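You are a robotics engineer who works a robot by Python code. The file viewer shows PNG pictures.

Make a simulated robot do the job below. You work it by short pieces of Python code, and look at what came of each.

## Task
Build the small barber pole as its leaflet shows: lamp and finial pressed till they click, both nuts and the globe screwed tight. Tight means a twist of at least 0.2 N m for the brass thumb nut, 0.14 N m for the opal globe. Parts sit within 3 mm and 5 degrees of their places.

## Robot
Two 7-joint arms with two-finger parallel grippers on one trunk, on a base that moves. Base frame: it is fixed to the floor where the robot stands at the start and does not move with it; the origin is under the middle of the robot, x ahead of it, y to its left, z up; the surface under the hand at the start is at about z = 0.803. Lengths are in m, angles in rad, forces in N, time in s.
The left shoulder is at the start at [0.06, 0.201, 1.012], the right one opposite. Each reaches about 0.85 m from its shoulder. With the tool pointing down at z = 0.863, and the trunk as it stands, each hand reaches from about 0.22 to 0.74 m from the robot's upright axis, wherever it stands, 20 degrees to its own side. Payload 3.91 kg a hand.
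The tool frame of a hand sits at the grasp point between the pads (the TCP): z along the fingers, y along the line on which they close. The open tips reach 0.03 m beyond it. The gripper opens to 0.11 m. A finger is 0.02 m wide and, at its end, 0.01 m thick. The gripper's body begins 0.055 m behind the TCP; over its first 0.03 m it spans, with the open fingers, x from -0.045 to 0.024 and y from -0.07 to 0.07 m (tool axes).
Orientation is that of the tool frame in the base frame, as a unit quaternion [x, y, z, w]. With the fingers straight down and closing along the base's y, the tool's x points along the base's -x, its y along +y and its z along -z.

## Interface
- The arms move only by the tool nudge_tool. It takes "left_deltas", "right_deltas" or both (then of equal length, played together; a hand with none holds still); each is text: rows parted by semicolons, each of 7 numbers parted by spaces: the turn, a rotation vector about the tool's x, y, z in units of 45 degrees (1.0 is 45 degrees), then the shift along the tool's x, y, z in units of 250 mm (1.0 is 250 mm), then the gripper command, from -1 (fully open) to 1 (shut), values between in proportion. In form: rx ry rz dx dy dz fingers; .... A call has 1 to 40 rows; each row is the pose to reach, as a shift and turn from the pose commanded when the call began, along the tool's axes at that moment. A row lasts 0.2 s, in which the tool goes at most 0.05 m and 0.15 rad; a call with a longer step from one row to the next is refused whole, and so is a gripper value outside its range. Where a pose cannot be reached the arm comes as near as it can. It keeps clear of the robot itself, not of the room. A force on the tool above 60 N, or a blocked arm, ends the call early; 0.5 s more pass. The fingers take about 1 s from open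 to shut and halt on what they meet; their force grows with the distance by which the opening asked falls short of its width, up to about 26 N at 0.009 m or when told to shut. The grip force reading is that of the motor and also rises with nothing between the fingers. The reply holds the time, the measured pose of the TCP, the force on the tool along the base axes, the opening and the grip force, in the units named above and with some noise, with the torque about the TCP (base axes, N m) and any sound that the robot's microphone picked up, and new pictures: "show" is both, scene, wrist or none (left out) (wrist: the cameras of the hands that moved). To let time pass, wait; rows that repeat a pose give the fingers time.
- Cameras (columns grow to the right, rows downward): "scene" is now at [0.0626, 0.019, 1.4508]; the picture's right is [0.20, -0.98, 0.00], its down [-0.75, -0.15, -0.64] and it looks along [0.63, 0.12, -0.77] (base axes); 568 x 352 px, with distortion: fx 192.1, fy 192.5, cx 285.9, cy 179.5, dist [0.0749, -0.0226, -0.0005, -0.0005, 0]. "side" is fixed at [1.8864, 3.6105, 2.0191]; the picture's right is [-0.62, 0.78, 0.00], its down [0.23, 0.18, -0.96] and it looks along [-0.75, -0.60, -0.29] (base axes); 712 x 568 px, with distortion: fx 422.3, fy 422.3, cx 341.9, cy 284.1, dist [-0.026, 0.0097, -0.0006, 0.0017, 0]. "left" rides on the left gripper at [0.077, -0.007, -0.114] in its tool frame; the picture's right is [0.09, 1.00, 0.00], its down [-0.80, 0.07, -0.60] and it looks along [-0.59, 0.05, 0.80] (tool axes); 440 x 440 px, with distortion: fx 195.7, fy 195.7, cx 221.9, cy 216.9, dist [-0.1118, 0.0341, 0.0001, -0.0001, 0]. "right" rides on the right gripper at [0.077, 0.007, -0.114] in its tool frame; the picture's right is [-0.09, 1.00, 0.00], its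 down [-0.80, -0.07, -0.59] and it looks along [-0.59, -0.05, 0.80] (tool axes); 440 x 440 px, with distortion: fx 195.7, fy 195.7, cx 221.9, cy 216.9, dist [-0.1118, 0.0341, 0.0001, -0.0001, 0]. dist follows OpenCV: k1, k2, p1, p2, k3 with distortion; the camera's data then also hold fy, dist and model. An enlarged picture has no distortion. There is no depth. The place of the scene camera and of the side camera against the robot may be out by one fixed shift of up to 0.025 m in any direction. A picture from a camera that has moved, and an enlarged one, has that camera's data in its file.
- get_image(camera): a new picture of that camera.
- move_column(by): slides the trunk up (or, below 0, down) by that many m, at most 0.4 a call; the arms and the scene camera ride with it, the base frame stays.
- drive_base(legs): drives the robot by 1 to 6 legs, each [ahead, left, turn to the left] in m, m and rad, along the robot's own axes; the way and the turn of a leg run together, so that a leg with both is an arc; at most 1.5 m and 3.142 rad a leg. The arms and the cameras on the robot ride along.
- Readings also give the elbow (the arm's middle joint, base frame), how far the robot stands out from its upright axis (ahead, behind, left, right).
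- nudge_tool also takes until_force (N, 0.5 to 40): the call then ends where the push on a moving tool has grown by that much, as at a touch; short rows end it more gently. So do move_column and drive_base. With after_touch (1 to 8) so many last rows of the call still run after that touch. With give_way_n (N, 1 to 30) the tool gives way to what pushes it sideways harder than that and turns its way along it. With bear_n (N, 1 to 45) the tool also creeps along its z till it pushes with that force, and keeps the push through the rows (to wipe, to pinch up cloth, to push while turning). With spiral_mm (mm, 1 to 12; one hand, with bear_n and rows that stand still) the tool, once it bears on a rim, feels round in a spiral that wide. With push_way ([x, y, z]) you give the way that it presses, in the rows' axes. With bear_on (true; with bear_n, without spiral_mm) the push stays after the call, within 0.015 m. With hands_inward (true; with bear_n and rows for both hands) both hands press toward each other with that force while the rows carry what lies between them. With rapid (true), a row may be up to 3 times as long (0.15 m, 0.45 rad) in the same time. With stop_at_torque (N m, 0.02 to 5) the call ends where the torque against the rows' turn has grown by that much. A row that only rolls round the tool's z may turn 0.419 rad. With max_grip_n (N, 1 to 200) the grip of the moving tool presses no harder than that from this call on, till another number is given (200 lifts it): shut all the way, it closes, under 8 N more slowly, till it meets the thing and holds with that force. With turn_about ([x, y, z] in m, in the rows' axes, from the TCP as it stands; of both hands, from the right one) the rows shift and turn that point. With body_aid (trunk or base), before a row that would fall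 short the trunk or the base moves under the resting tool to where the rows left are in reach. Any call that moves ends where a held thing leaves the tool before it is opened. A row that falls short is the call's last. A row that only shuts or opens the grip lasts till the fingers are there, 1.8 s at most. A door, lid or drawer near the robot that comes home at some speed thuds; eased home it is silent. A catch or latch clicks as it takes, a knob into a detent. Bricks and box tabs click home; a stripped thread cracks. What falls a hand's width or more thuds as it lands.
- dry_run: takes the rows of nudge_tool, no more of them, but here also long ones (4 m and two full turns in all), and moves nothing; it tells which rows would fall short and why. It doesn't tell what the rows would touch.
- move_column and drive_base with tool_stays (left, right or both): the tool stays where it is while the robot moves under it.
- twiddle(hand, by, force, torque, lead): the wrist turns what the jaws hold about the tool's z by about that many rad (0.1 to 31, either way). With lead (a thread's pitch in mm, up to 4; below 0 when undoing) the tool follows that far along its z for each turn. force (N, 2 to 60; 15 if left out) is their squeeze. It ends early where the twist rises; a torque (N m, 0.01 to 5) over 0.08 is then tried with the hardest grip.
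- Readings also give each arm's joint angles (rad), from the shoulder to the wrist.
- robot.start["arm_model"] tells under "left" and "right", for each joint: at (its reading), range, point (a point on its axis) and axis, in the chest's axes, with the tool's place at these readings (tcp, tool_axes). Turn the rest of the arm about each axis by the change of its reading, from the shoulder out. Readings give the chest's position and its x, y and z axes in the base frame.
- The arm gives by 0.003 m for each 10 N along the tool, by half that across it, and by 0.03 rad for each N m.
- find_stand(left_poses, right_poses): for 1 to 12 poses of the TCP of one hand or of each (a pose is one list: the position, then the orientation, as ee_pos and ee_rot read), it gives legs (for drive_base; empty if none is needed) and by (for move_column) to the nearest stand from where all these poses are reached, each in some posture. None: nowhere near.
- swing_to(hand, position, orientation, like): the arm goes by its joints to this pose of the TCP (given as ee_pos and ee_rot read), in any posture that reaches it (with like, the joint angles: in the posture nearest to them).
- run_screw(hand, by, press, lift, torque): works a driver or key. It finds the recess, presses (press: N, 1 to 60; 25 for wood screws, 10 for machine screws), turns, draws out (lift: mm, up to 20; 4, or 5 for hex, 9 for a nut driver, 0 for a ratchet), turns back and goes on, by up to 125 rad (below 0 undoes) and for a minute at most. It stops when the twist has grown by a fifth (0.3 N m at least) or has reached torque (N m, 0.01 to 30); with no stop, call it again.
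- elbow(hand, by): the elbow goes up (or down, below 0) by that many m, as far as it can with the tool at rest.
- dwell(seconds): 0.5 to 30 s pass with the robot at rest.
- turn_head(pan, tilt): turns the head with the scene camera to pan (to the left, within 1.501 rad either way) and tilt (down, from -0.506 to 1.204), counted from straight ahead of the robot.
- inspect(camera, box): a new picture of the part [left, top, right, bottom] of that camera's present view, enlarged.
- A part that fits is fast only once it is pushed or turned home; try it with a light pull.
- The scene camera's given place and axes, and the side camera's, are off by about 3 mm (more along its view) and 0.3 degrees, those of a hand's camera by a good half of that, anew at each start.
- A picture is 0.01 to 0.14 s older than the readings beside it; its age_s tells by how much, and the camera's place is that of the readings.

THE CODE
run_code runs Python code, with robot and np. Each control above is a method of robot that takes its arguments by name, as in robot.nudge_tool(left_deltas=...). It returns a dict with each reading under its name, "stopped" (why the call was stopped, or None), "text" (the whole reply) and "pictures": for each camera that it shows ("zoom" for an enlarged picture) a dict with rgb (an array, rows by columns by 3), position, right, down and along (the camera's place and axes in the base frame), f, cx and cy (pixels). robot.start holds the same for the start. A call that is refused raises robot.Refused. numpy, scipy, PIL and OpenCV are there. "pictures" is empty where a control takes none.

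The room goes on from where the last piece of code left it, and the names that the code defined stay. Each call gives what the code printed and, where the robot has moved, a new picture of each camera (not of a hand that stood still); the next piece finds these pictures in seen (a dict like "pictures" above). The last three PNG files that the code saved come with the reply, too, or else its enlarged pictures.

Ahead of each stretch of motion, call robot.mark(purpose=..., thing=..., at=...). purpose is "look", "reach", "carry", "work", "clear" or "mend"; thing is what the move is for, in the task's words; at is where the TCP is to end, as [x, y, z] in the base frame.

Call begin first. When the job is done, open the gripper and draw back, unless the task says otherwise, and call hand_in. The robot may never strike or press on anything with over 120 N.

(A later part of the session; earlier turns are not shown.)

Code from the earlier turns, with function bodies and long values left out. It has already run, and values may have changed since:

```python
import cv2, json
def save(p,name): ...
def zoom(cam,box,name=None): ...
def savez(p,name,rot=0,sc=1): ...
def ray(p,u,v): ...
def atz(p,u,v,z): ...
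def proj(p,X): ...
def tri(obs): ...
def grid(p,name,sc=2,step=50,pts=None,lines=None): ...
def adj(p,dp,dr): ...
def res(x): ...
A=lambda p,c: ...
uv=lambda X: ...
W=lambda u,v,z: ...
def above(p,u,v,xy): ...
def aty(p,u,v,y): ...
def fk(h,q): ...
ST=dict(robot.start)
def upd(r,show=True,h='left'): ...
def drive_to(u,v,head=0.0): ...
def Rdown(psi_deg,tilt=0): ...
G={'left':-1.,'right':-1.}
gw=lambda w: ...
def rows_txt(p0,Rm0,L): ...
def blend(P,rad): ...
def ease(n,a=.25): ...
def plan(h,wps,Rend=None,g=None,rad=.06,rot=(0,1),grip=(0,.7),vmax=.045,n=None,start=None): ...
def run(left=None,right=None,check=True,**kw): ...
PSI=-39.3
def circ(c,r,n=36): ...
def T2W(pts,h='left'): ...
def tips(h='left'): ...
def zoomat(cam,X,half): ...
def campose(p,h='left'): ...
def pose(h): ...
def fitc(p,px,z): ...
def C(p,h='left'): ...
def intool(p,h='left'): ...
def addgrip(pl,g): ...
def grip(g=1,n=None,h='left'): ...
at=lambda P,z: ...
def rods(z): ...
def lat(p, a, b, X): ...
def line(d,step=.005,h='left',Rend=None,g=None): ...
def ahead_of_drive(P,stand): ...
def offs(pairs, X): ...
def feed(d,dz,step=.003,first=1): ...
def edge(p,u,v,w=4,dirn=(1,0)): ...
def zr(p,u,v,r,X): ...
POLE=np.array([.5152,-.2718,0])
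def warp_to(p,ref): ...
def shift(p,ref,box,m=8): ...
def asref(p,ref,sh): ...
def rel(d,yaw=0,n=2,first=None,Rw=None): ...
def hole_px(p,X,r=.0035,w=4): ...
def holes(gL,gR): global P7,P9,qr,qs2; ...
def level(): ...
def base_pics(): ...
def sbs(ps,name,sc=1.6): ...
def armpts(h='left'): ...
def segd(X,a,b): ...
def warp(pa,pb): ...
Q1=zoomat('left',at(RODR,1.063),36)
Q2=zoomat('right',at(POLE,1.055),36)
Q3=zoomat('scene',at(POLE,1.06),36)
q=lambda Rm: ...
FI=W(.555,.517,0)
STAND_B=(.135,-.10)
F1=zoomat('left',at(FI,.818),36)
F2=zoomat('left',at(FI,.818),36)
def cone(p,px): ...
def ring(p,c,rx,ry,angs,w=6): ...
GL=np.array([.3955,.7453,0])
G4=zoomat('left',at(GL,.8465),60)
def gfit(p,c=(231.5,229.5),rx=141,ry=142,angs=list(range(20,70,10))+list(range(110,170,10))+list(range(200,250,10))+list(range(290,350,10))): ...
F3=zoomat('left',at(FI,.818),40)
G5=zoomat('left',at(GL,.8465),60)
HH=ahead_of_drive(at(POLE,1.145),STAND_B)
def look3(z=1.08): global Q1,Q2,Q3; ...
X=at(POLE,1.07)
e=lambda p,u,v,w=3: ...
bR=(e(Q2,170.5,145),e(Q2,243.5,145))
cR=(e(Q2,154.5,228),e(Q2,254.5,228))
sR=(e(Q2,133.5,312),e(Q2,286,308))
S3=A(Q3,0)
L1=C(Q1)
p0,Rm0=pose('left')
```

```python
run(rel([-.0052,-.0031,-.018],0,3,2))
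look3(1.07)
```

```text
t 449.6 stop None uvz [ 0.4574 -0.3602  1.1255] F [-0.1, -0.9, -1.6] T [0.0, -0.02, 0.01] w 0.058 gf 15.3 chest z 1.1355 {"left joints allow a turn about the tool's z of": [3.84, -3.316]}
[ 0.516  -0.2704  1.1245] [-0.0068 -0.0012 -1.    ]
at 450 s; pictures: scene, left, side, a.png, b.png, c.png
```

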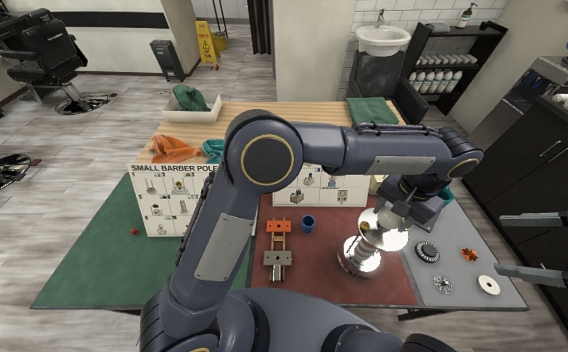

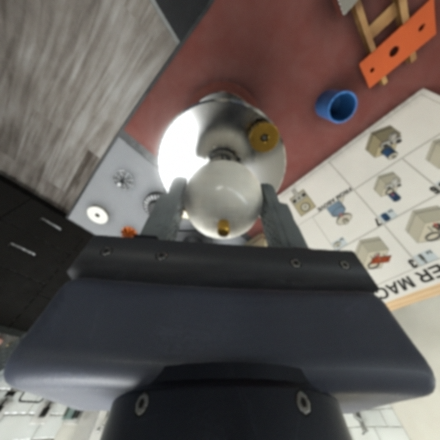

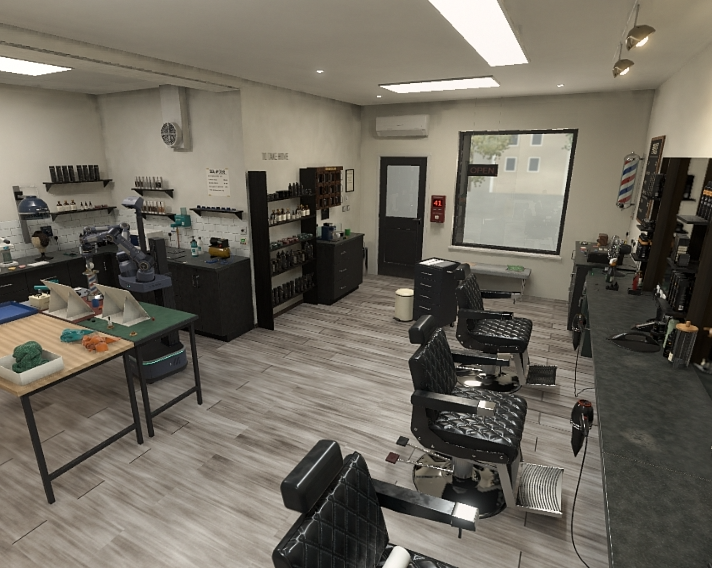

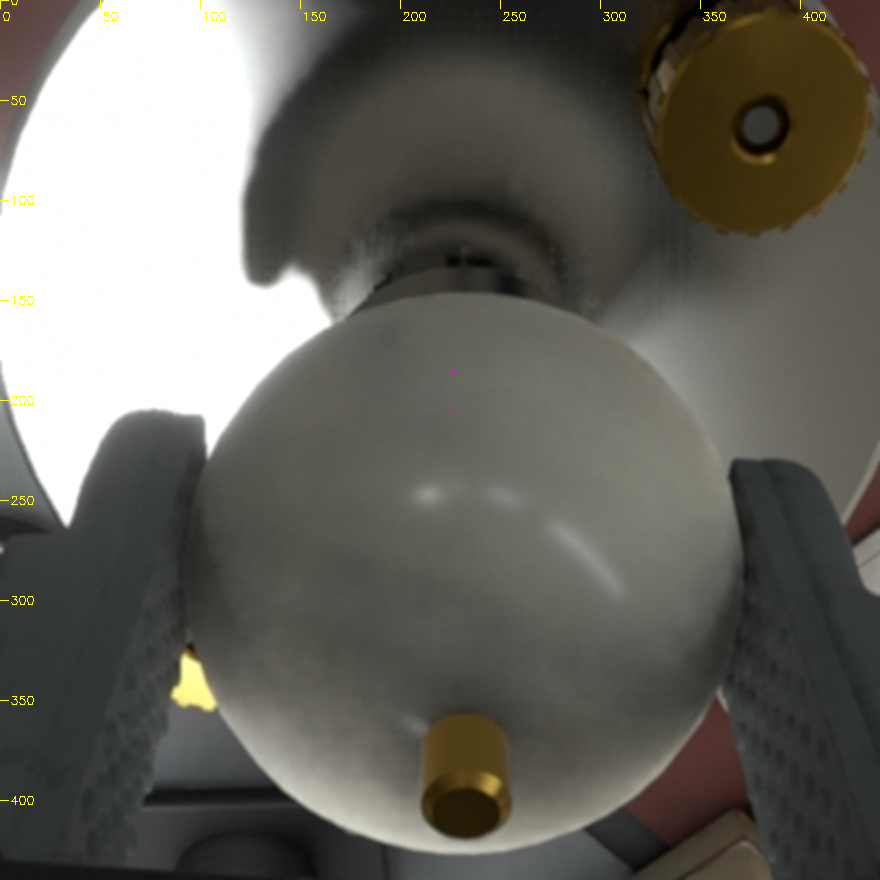

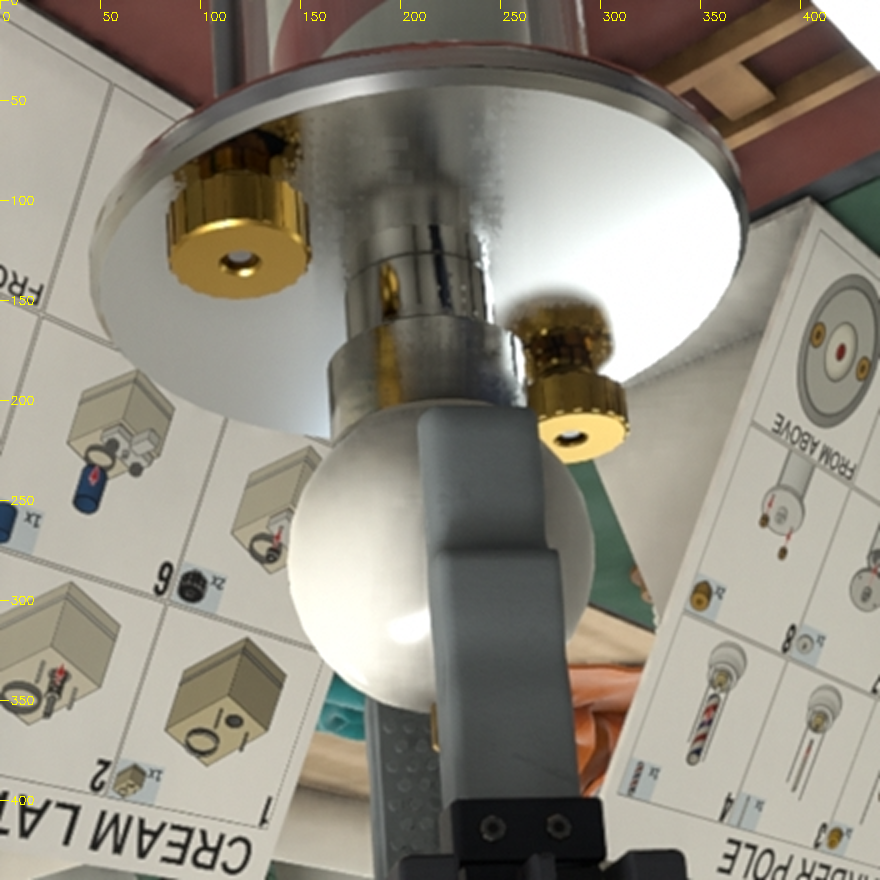

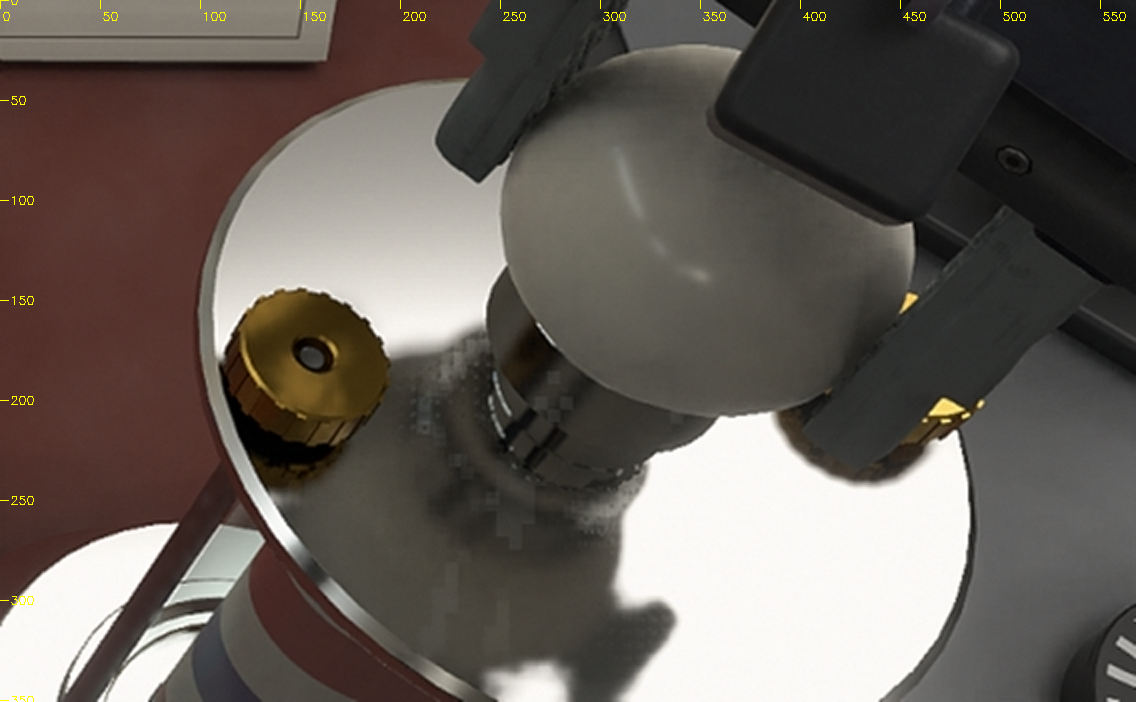

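```python
S4=A(Q3,0)
bR=(e(Q2,173,155),e(Q2,246,155));cR=(e(Q2,164.5,195),e(Q2,262,180));sR=(e(Q2,144,282),e(Q2,297.5,282));print(bR,cR,sR)
print('right boss',lat(Q2,*bR,X),'\n collar',lat(Q2,*cR,X),'\n sphere',lat(Q2,*sR,X),'\n plate',lat(Q2,e(Q2,45,130),e(Q2,374,112),X))
sh=lat(S4,(157,177),(157,177),X)[0]-lat(S3,(148.5,193),(148.5,193),X)[0];print('shift',sh,'boss now',-0.00078+sh)
print('scene sphere',lat(S4,(264,62),(446,160),X),'collar',lat(S4,(248,140),(356,211),X))
o,dd,al,sd=cone(S4,[(250,108),(264,62),(300,31),(340,22.5),(370,26),(457,125),(450,153),(400,203),(360,207.5),(310,195),(270,162)]);Pc=o+dd*.03/np.sin(al);print(Pc,sd,(Pc-X)[:2]@[0.5937,0.8047])
L2=C(Q1);n2=atz(L2,380.5,65,1.0665);p0,Rm0=pose('left');print('boss by left',n2+[.0100,-.0510,0],'collar',p0+Rm0@[.0004,0,.0565])
```

```text
((np.float64(172.1), np.float64(155.0)), (np.float64(243.1), np.float64(155.0))) ((np.float64(163.9), np.float64(195.0)), (np.float64(262.0), np.float64(180.0))) ((np.float64(143.1), np.float64(282.0)), (np.float64(297.0), np.float64(282.0)))
right boss (np.float64(-0.00247), np.float64(0.01437), array([-0.9007,  0.4344])) 
 collar (np.float64(-0.00135), np.float64(0.01986), array([-0.9007,  0.4344])) 
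 sphere (np.float64(-0.00164), np.float64(0.02988), array([-0.9007,  0.4344])) 
 plate (np.float64(-0.00247), np.float64(0.06576), array([-0.9007,  0.4344]))
shift 0.0003999999999999976 boss now -0.0003800000000000024
scene sphere (np.float64(0.00254), np.float64(0.02932), array([0.5951, 0.8036])) collar (np.float64(0.00179), np.float64(0.01988), array([0.5951, 0.8036]))
[ 0.5164 -0.2703  1.1048] 0.00035295959568589896 0.0018809798904029333
boss by left [ 0.5153 -0.272   1.0665] collar [ 0.5153 -0.2702  1.068 ]
at 450 s; pictures: none, as the robot has not moved
```

```python
run(rel([-.0002,-.0018,-.017],0,14,1),until_force=4)
look3(1.065)
```

```text
t 452.3 stop stopped in row 11 (left hand): the force on the tool changed by as much as was asked; the commanded pose now lies on the row's line, as far along as the tool got uvz [ 0.4554 -0.3622  1.1157] F [-1.0, 0.6, -0.9] T [0.01, -0.06, -0.04] w 0.058 gf 14.4 chest z 1.1355 {"left joints allow a turn about the tool's z of": [3.84, -3.316], 'stopped in row 11 (left hand)': "the force on the tool changed by as much as was asked; the commanded pose now lies on the row's line, as far along as the tool got"}
[ 0.5145 -0.2733  1.1155] [-0.0068  0.0012 -1.    ]
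at 452 s; pictures: scene, left, side, a.png, b.png, c.png
```

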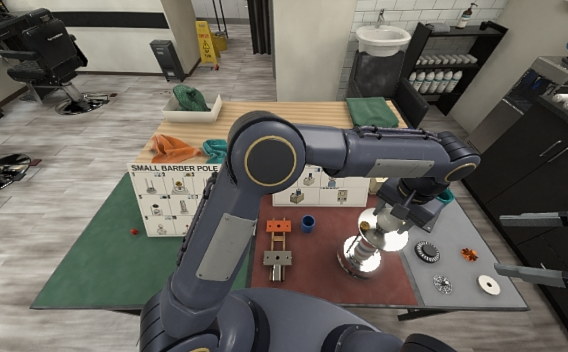

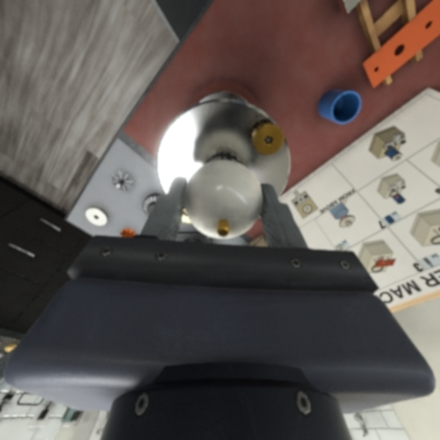

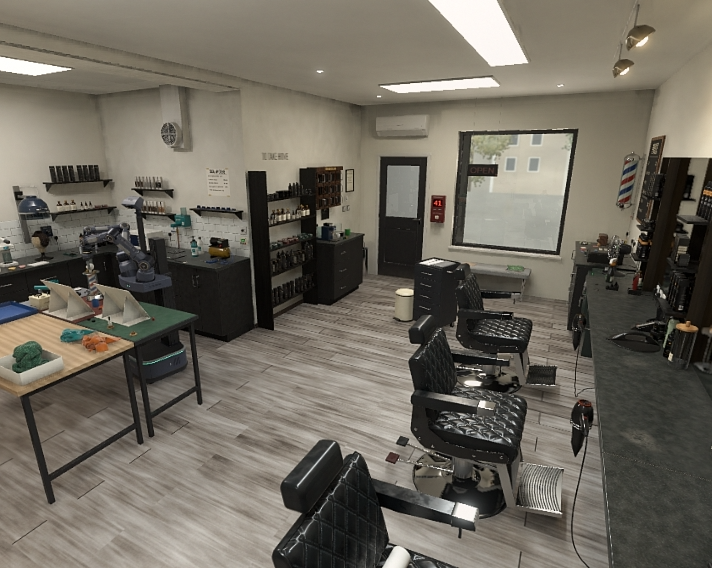

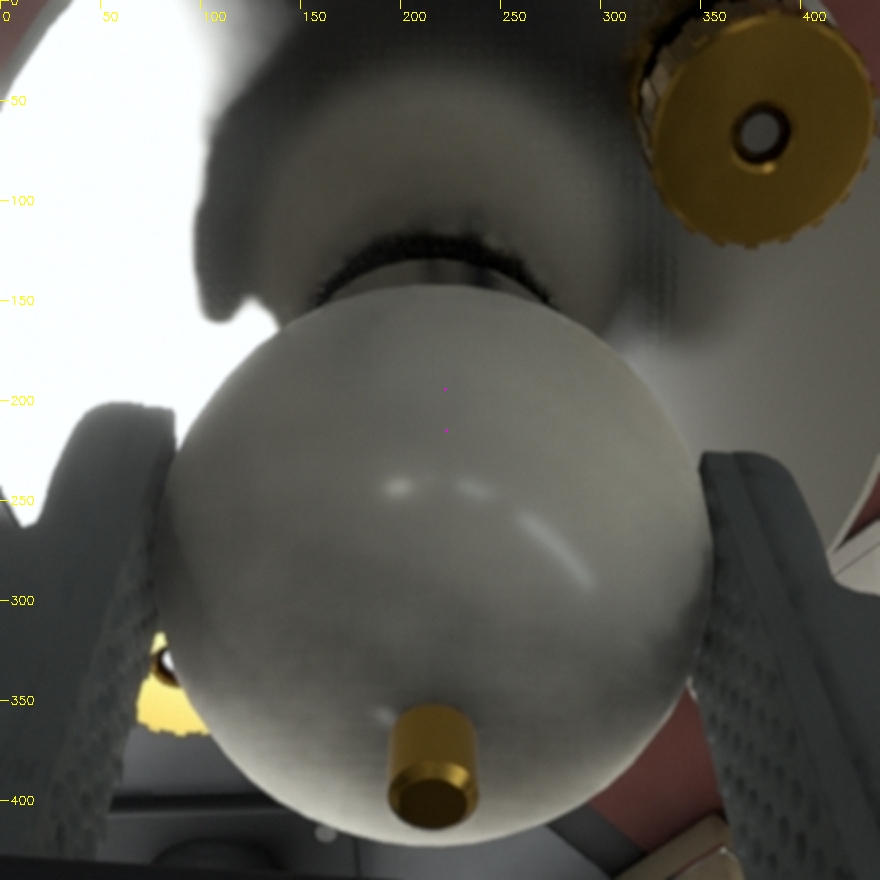

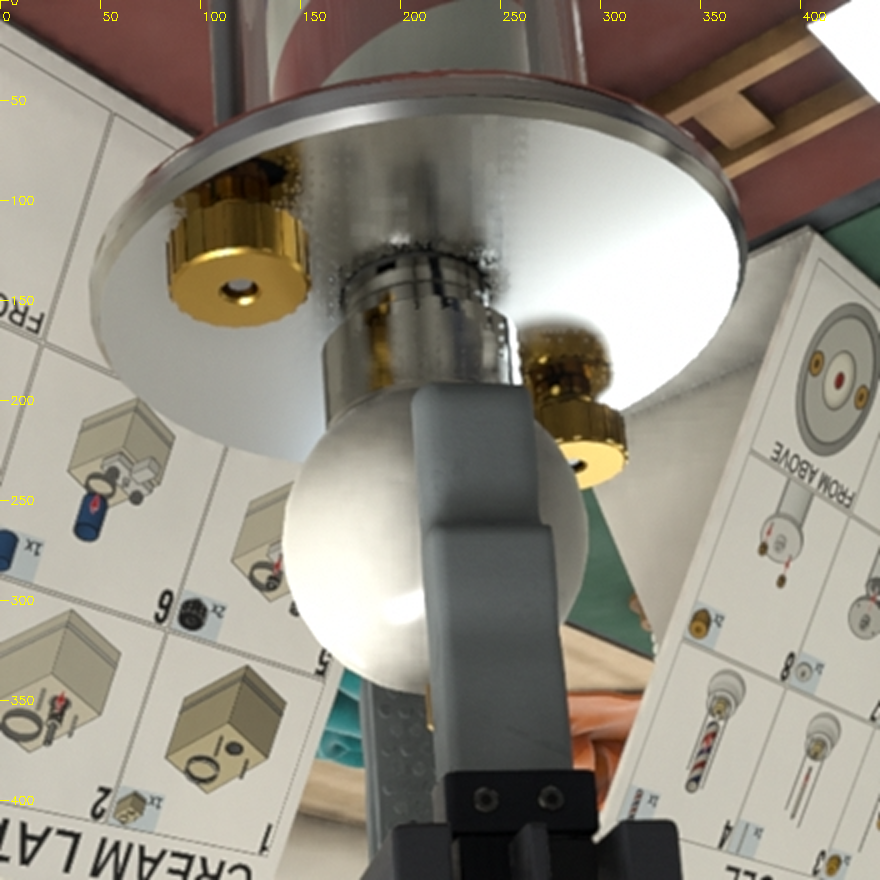

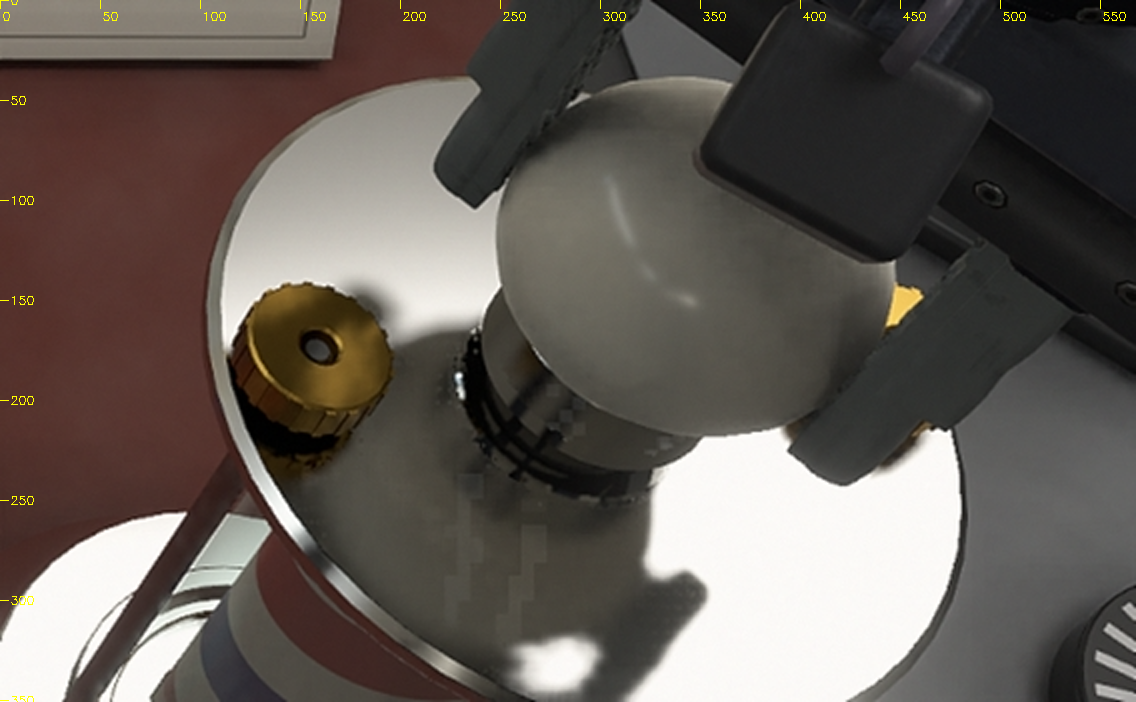

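```python
GQ2=Q2;GQ3=Q3
robot.mark(purpose='work',thing='opal globe',at=[.5145,-.273,1.110])
r=upd(robot.twiddle(hand='left',by=25,force=15,torque=0.2,lead=2));print(r['text'][-120:])
G['left']=gw(ST['left_gripper_width']);print(ST['left_joint angles'])
look3(1.065)
```

```text
t 500.9 stop the twist at the wrist rose to the torque asked for uvz [ 0.4568 -0.3637  1.11  ] F [0.3, -0.6, 0.0] T [0.01, 0.03, -0.02] w 0.0724 gf 0.0 chest z 1.1356 {'left_mean force': [0.19, 0.6, -0.11], 'right_mean force': [-0.04, -0.15, -0.31], 'fingers rolled': 18.553, 'strokes': 8}
pan, tilt: [0.197, 0.874]
fingers rolled: 18.553
strokes: 8
stopped: the twist at the wrist rose to the torque asked for
[-0.74, 0.976, 0.412, 1.203, -0.515, 1.374, -1.344]
[ 0.5149 -0.2739  1.1107] [-0.0135  0.0023 -0.9999]
at 501 s; pictures: scene, left, side, a.png, b.png, c.png
```

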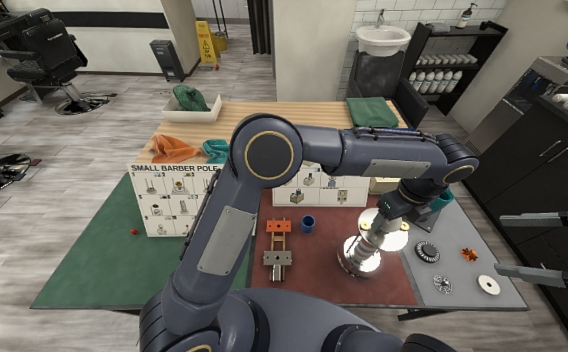

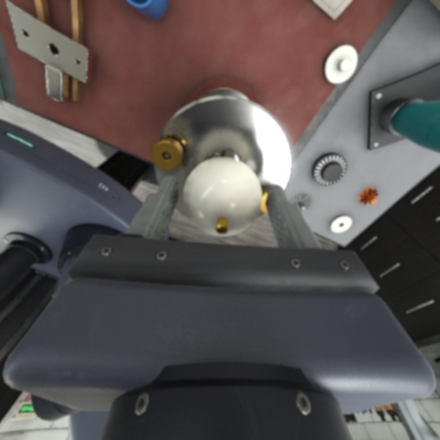

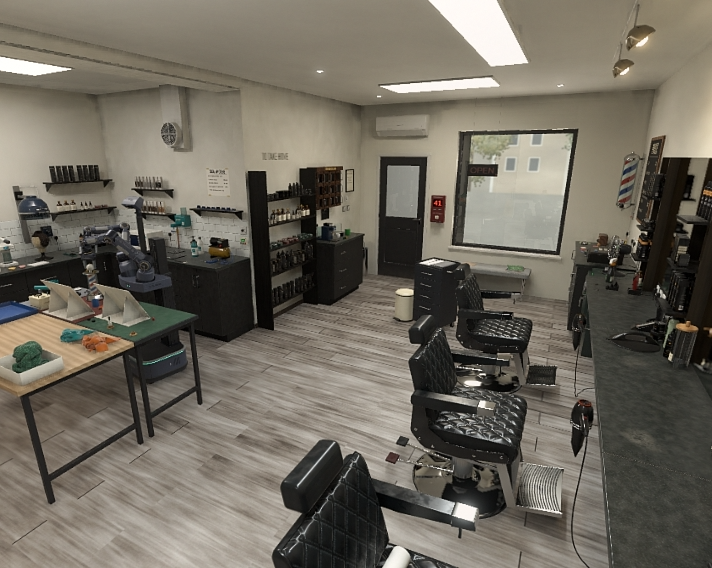

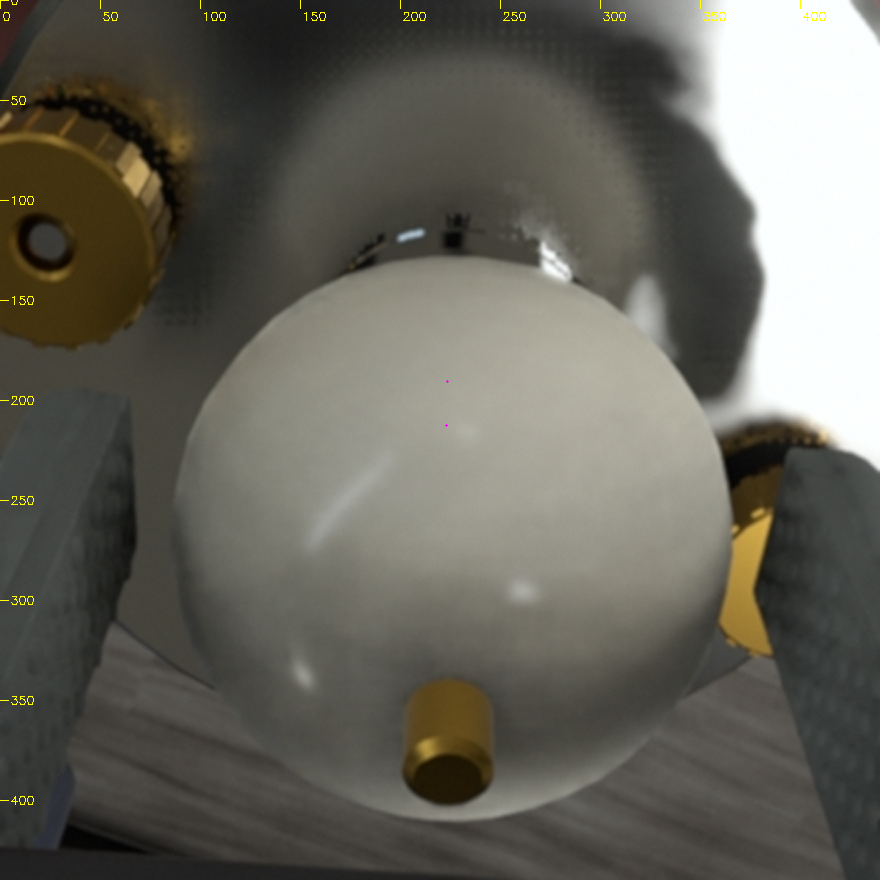

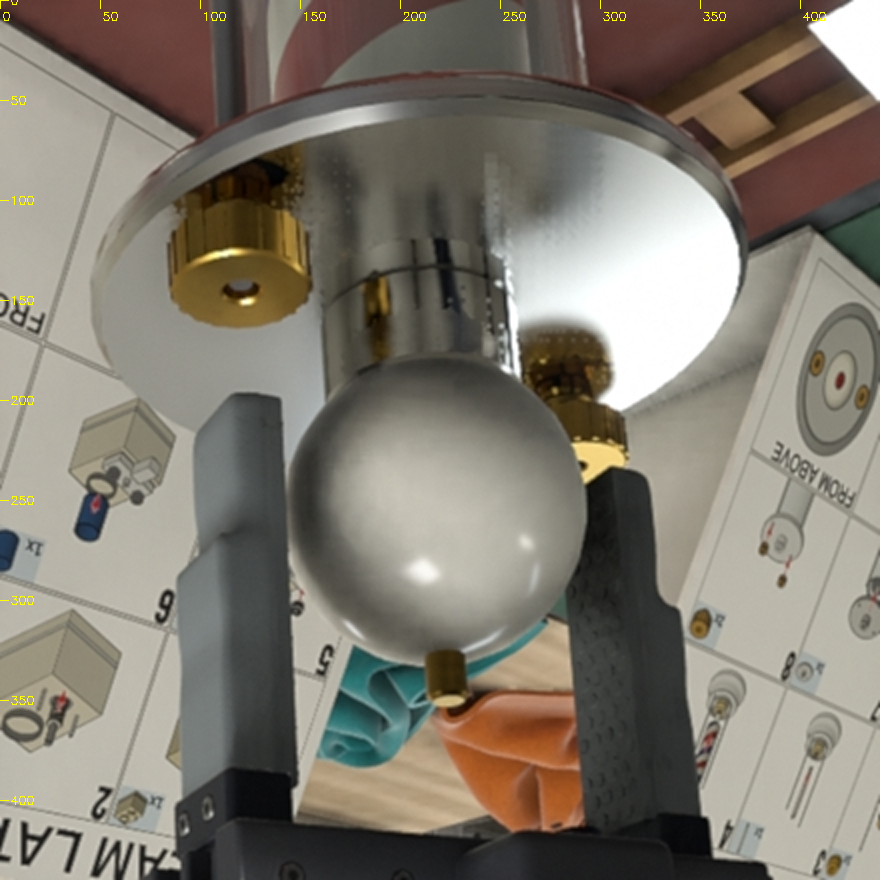

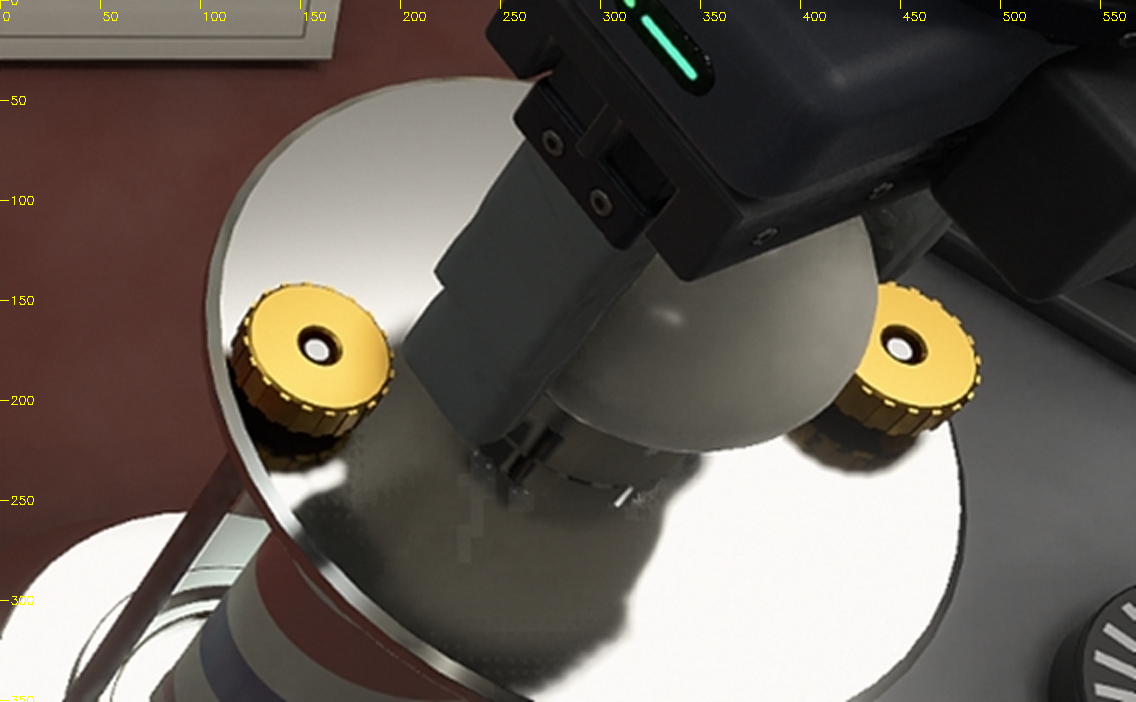

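```python
PINQ2=Q2
o,dd,al,sd=cone(C(Q1),ring(Q1,(226.5,269),139,141,list(range(70,120,10))+list(range(180,250,10))+list(range(300,370,10)),6));GC=o+dd*.03/np.sin(al);print('globe centre',GC,sd,'pin top',atz(C(Q1),224,389,GC[2]+.0385))
print('pin r',lat(Q2,e(Q2,212.5,338),e(Q2,233.5,338),at(POLE,1.13)))
def redmask(p):
    im=np.asarray(p['rgb']).astype(float);m=(im[...,0]>im[...,1]+8).astype(np.uint8)
    cs=cv2.findContours(m,cv2.RETR_EXTERNAL,cv2.CHAIN_APPROX_NONE)[0];cs=[c for c in cs if cv2.contourArea(c)>200]
    cc=np.array(m.shape[::-1])/2
    return min(cs,key=lambda c:np.linalg.norm(c[:,0].mean(0)-cc))[:,0].astype(float)
XF=at(FI,.815);NN=[];DD=[]
for p in (F1,F2,F3):
    pc=C(p);ct=redmask(p);v=np.array([lat(pc,k,k,XF)[0] for k in ct]);n=lat(pc,ct[0],ct[0],XF)[2]
    print((v.max()+v.min())/2,(v.max()-v.min())/2,n,pc['position']);NN.append(n);DD.append((v.max()+v.min())/2)
sol=np.linalg.lstsq(np.array(NN),np.array(DD),rcond=None)[0];FI2=FI+np.r_[sol,0];print(FI2,uv(FI2))
pts=[at(FI2,z)+rr*np.array([np.cos(a),np.sin(a),0]) for z,rr in((.805,.0088),(.814,.0088),(.83,0)) for a in np.arange(0,6.28,.3)]
grid(C(F1),'a.png',2,pts=pts);grid(C(F3),'b.png',2,pts=pts)
F4=zoomat('side',at(FI2,.818),10);grid(A(F4,1),'c.png',1.2,pts=pts)
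```

```text
globe centre [ 0.5161 -0.2724  1.094 ] 0.002574918546957552 pin top [ 0.5155 -0.2727  1.1325]
pin r (np.float64(-0.00157), np.float64(0.00369), array([-0.9008,  0.4341]))
-0.0015300000000000001 0.00936 [-0.6648  0.747 ] [0.3231 0.4979 1.0687]
-0.0005549999999999999 0.008975 [0.5809 0.814 ] [0.3456 0.6851 1.0672]
-4.49999999999999e-05 0.009065 [0.5779 0.8161] [0.3442 0.6855 0.9768]
[0.4509 0.6096 0.    ] [0.5558 0.5157 0.    ]
at 501 s; pictures: a.png, b.png, c.png
```

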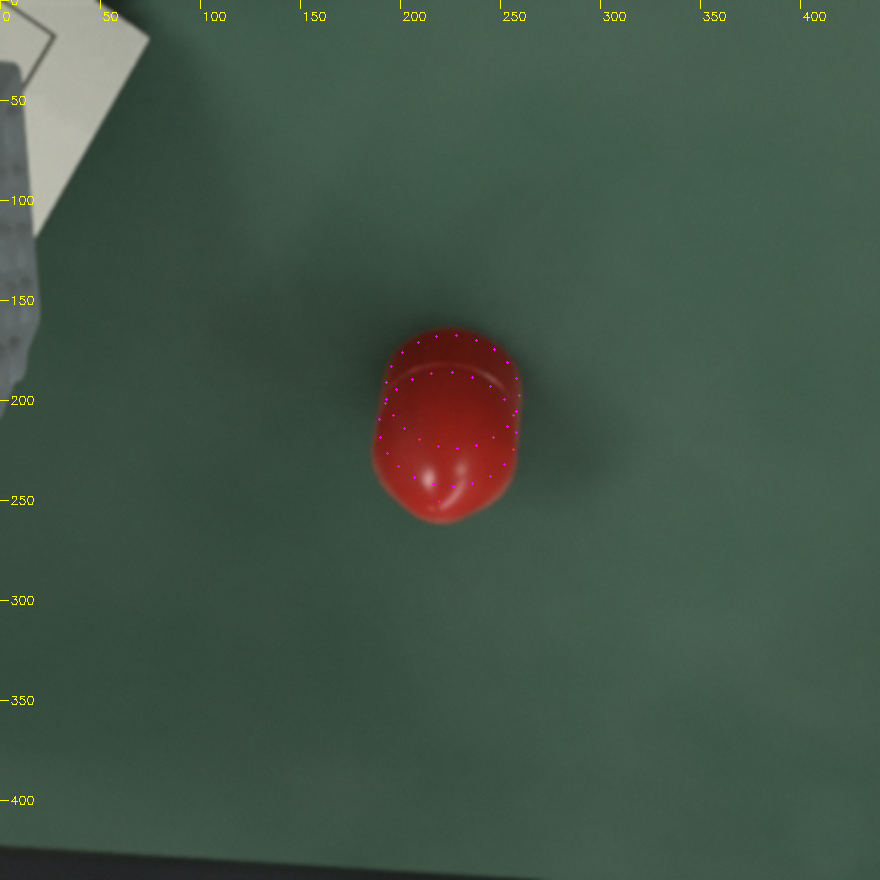

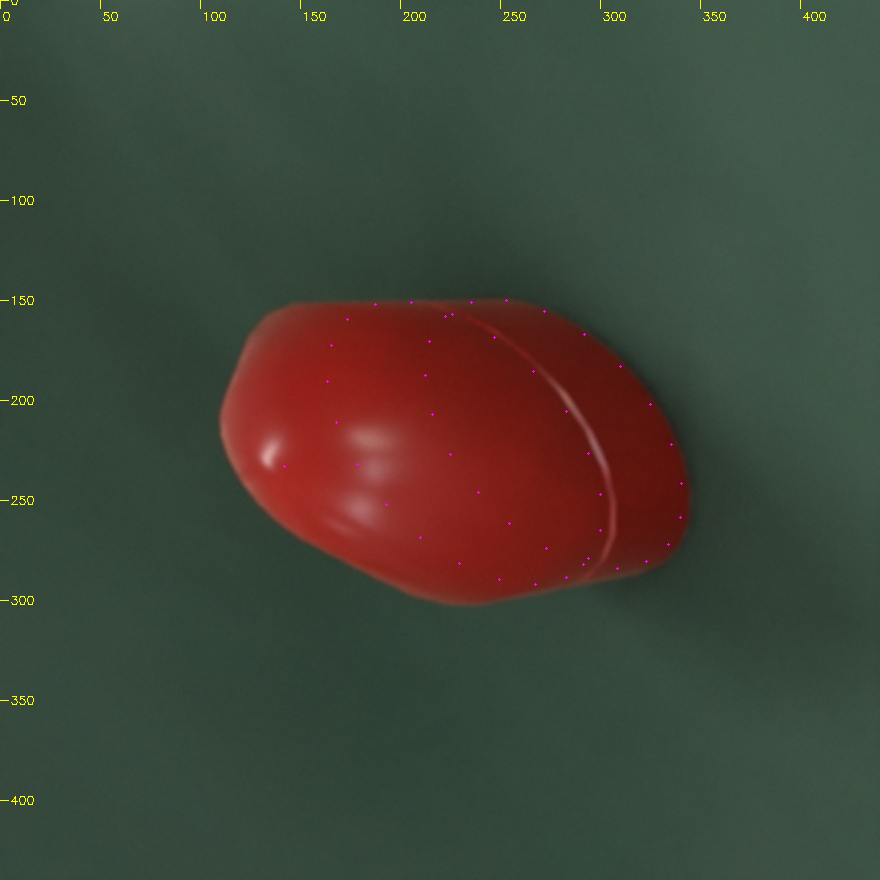

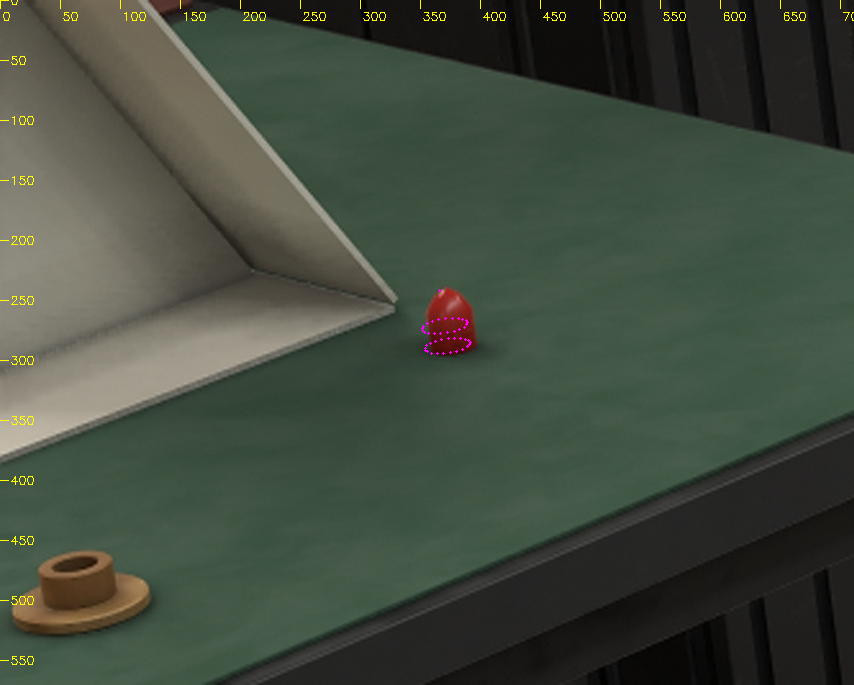

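```python
print('leaflet corner',uv(atz(C(F1),75,19.5,.806)))
p0,Rm0=pose('left');print('psi',np.degrees(np.arctan2(-Rm0[0,1],Rm0[1,1])))
PSF=-48
robot.mark(purpose='reach',thing='finial',at=[float(FI2[0]),float(FI2[1]),.8385])
pl=plan('left',[at(p0,1.205),W(.49,-.1,1.19),W(.49,.25,1.13),W(.54,.515,1.0),at(FI2,.94),at(FI2,.875)],Rdown(PSF),g=gw(.036),rad=.035,rot=(.08,.85),grip=(.15,.7))
print(len(pl[2]));print(np.array([uv(x[0]) for x in pl[2]][:9]))
run(pl)
F5=zoomat('left',at(FI2,.82),45);F6=zoomat('side',at(FI2,.88),28)
p0,Rm0=pose('left');print(p0,Rm0[:,2],ST['left_joint angles'])
pts=[at(FI2,z)+rr*np.array([np.cos(a),np.sin(a),0]) for z,rr in((.804,.009),(.8125,.009),(.831,0)) for a in np.arange(0,6.28,.3)]
grid(C(F5),'a.png',2,pts=pts);grid(A(F6,1),'b.png',1.5,pts=list(tips()))
```

```text
leaflet corner [0.538  0.4581 0.806 ]
psi -148.20879978185533
34
[[ 0.4554 -0.3644  1.1133]
 [ 0.4554 -0.3644  1.1211]
 [ 0.4554 -0.3644  1.134 ]
 [ 0.4554 -0.3644  1.1521]
 [ 0.4554 -0.3642  1.1753]
 [ 0.4571 -0.3511  1.1991]
 [ 0.4614 -0.3184  1.2024]
 [ 0.4664 -0.2801  1.2002]
 [ 0.4721 -0.2366  1.1977]]
t 508.7 stop None uvz [0.5553 0.5176 0.8742] F [-0.9, -0.5, -0.3] T [0.0, 0.01, 0.02] w 0.0354 gf 0.1 chest z 1.1346 {"left joints allow a turn about the tool's z of": [1.396, -5.585]}
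[0.4492 0.6102 0.8737] [ 0.0029 -0.0034 -1.    ] [0.864, 0.833, -0.466, 1.194, 0.258, 0.859, -2.103]
at 509 s; pictures: scene, left, side, a.png, b.png
```

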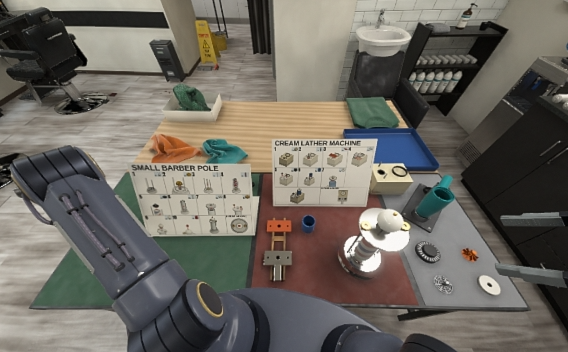

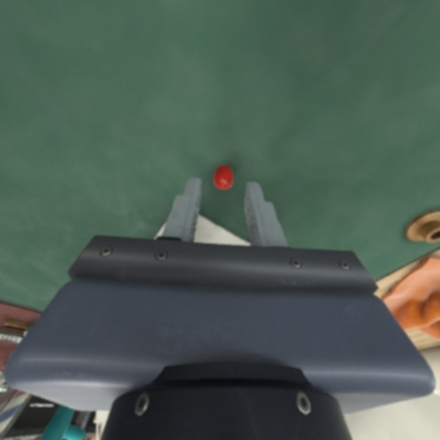

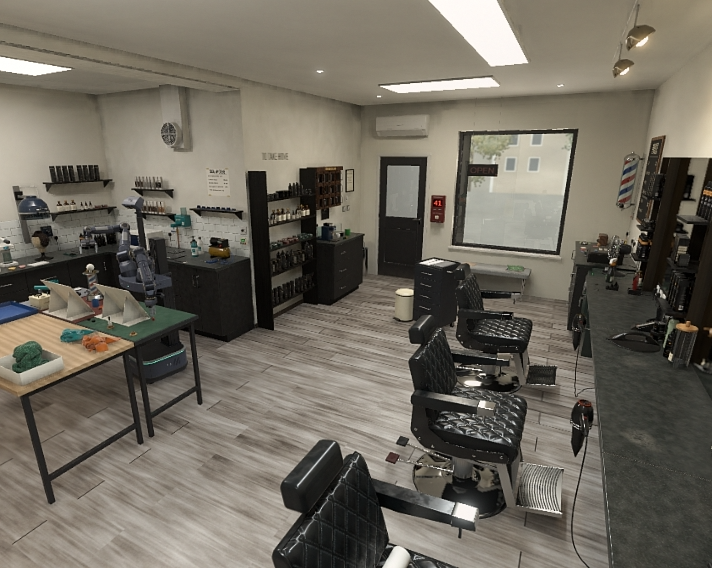

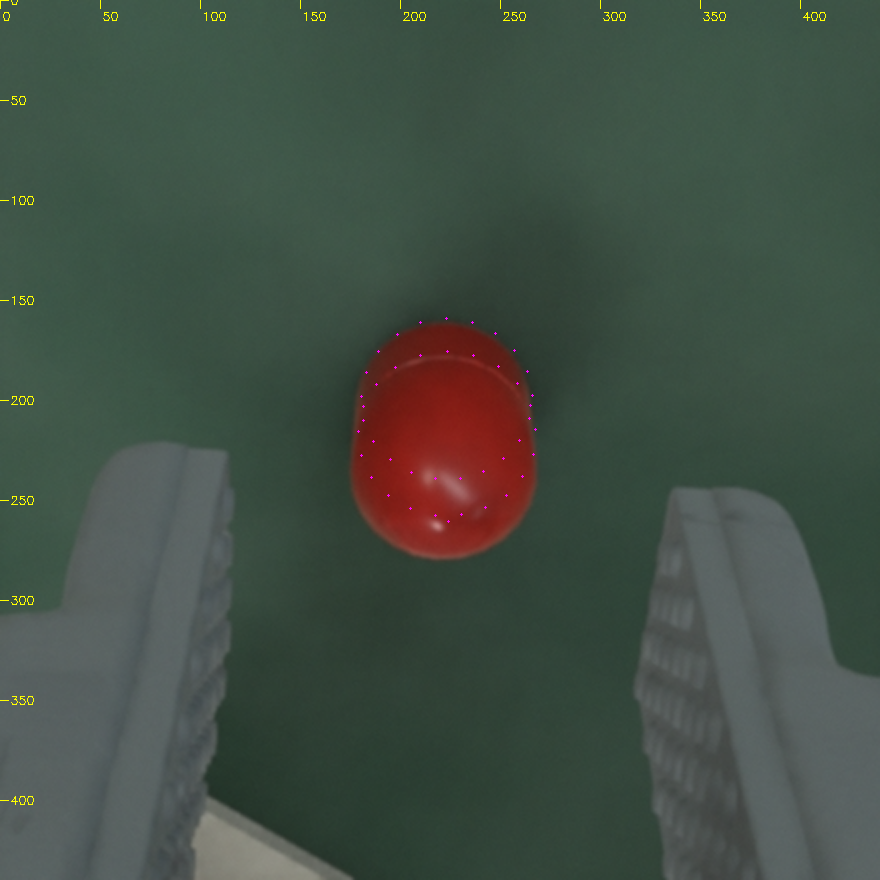

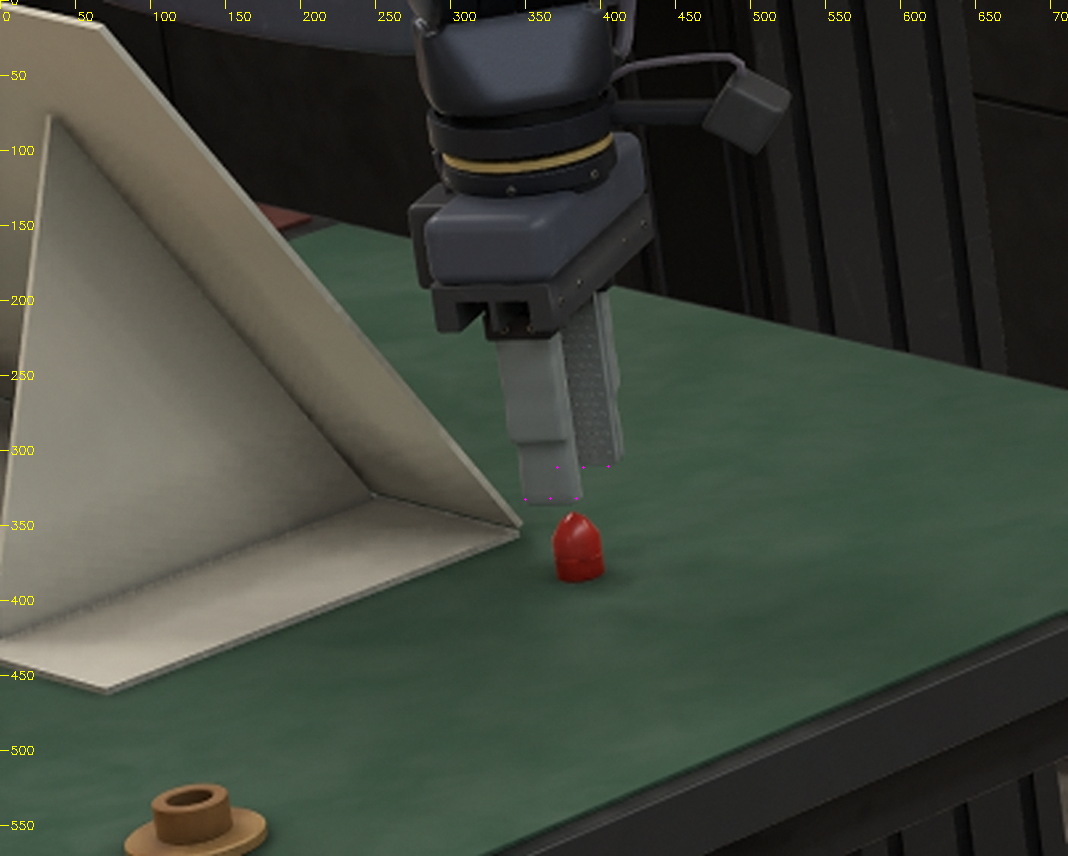

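```python
run(rel([.0017,-.0012,.8385-.874],0,4,2))
F7=zoomat('left',at(FI2,.82),36);F8=zoomat('side',at(FI2,.83),14)
p0,Rm0=pose('left');print(p0,Rm0[:,2])
tp=lambda z0:[np.array([rr*np.cos(a),rr*np.sin(a),z0-dz]) for dz,rr in((0,.009),(.0085,.009),(.027,0)) for a in np.arange(0,6.28,.3)]
grid(intool(F7),'a.png',2,pts=tp(p0[2]-.804));grid(A(F8,1),'b.png',1.5,pts=list(tips()))
```

```text
t 509.8 stop None uvz [0.5553 0.516  0.8393] F [-0.1, 0.0, -0.7] T [0.02, -0.02, 0.02] w 0.0354 gf 0.1 chest z 1.1346 {"left joints allow a turn about the tool's z of": [1.396, -5.585]}
[0.4499 0.6093 0.8389] [ 0.0011 -0.0046 -1.    ]
at 510 s; pictures: scene, left, side, a.png, b.png
```

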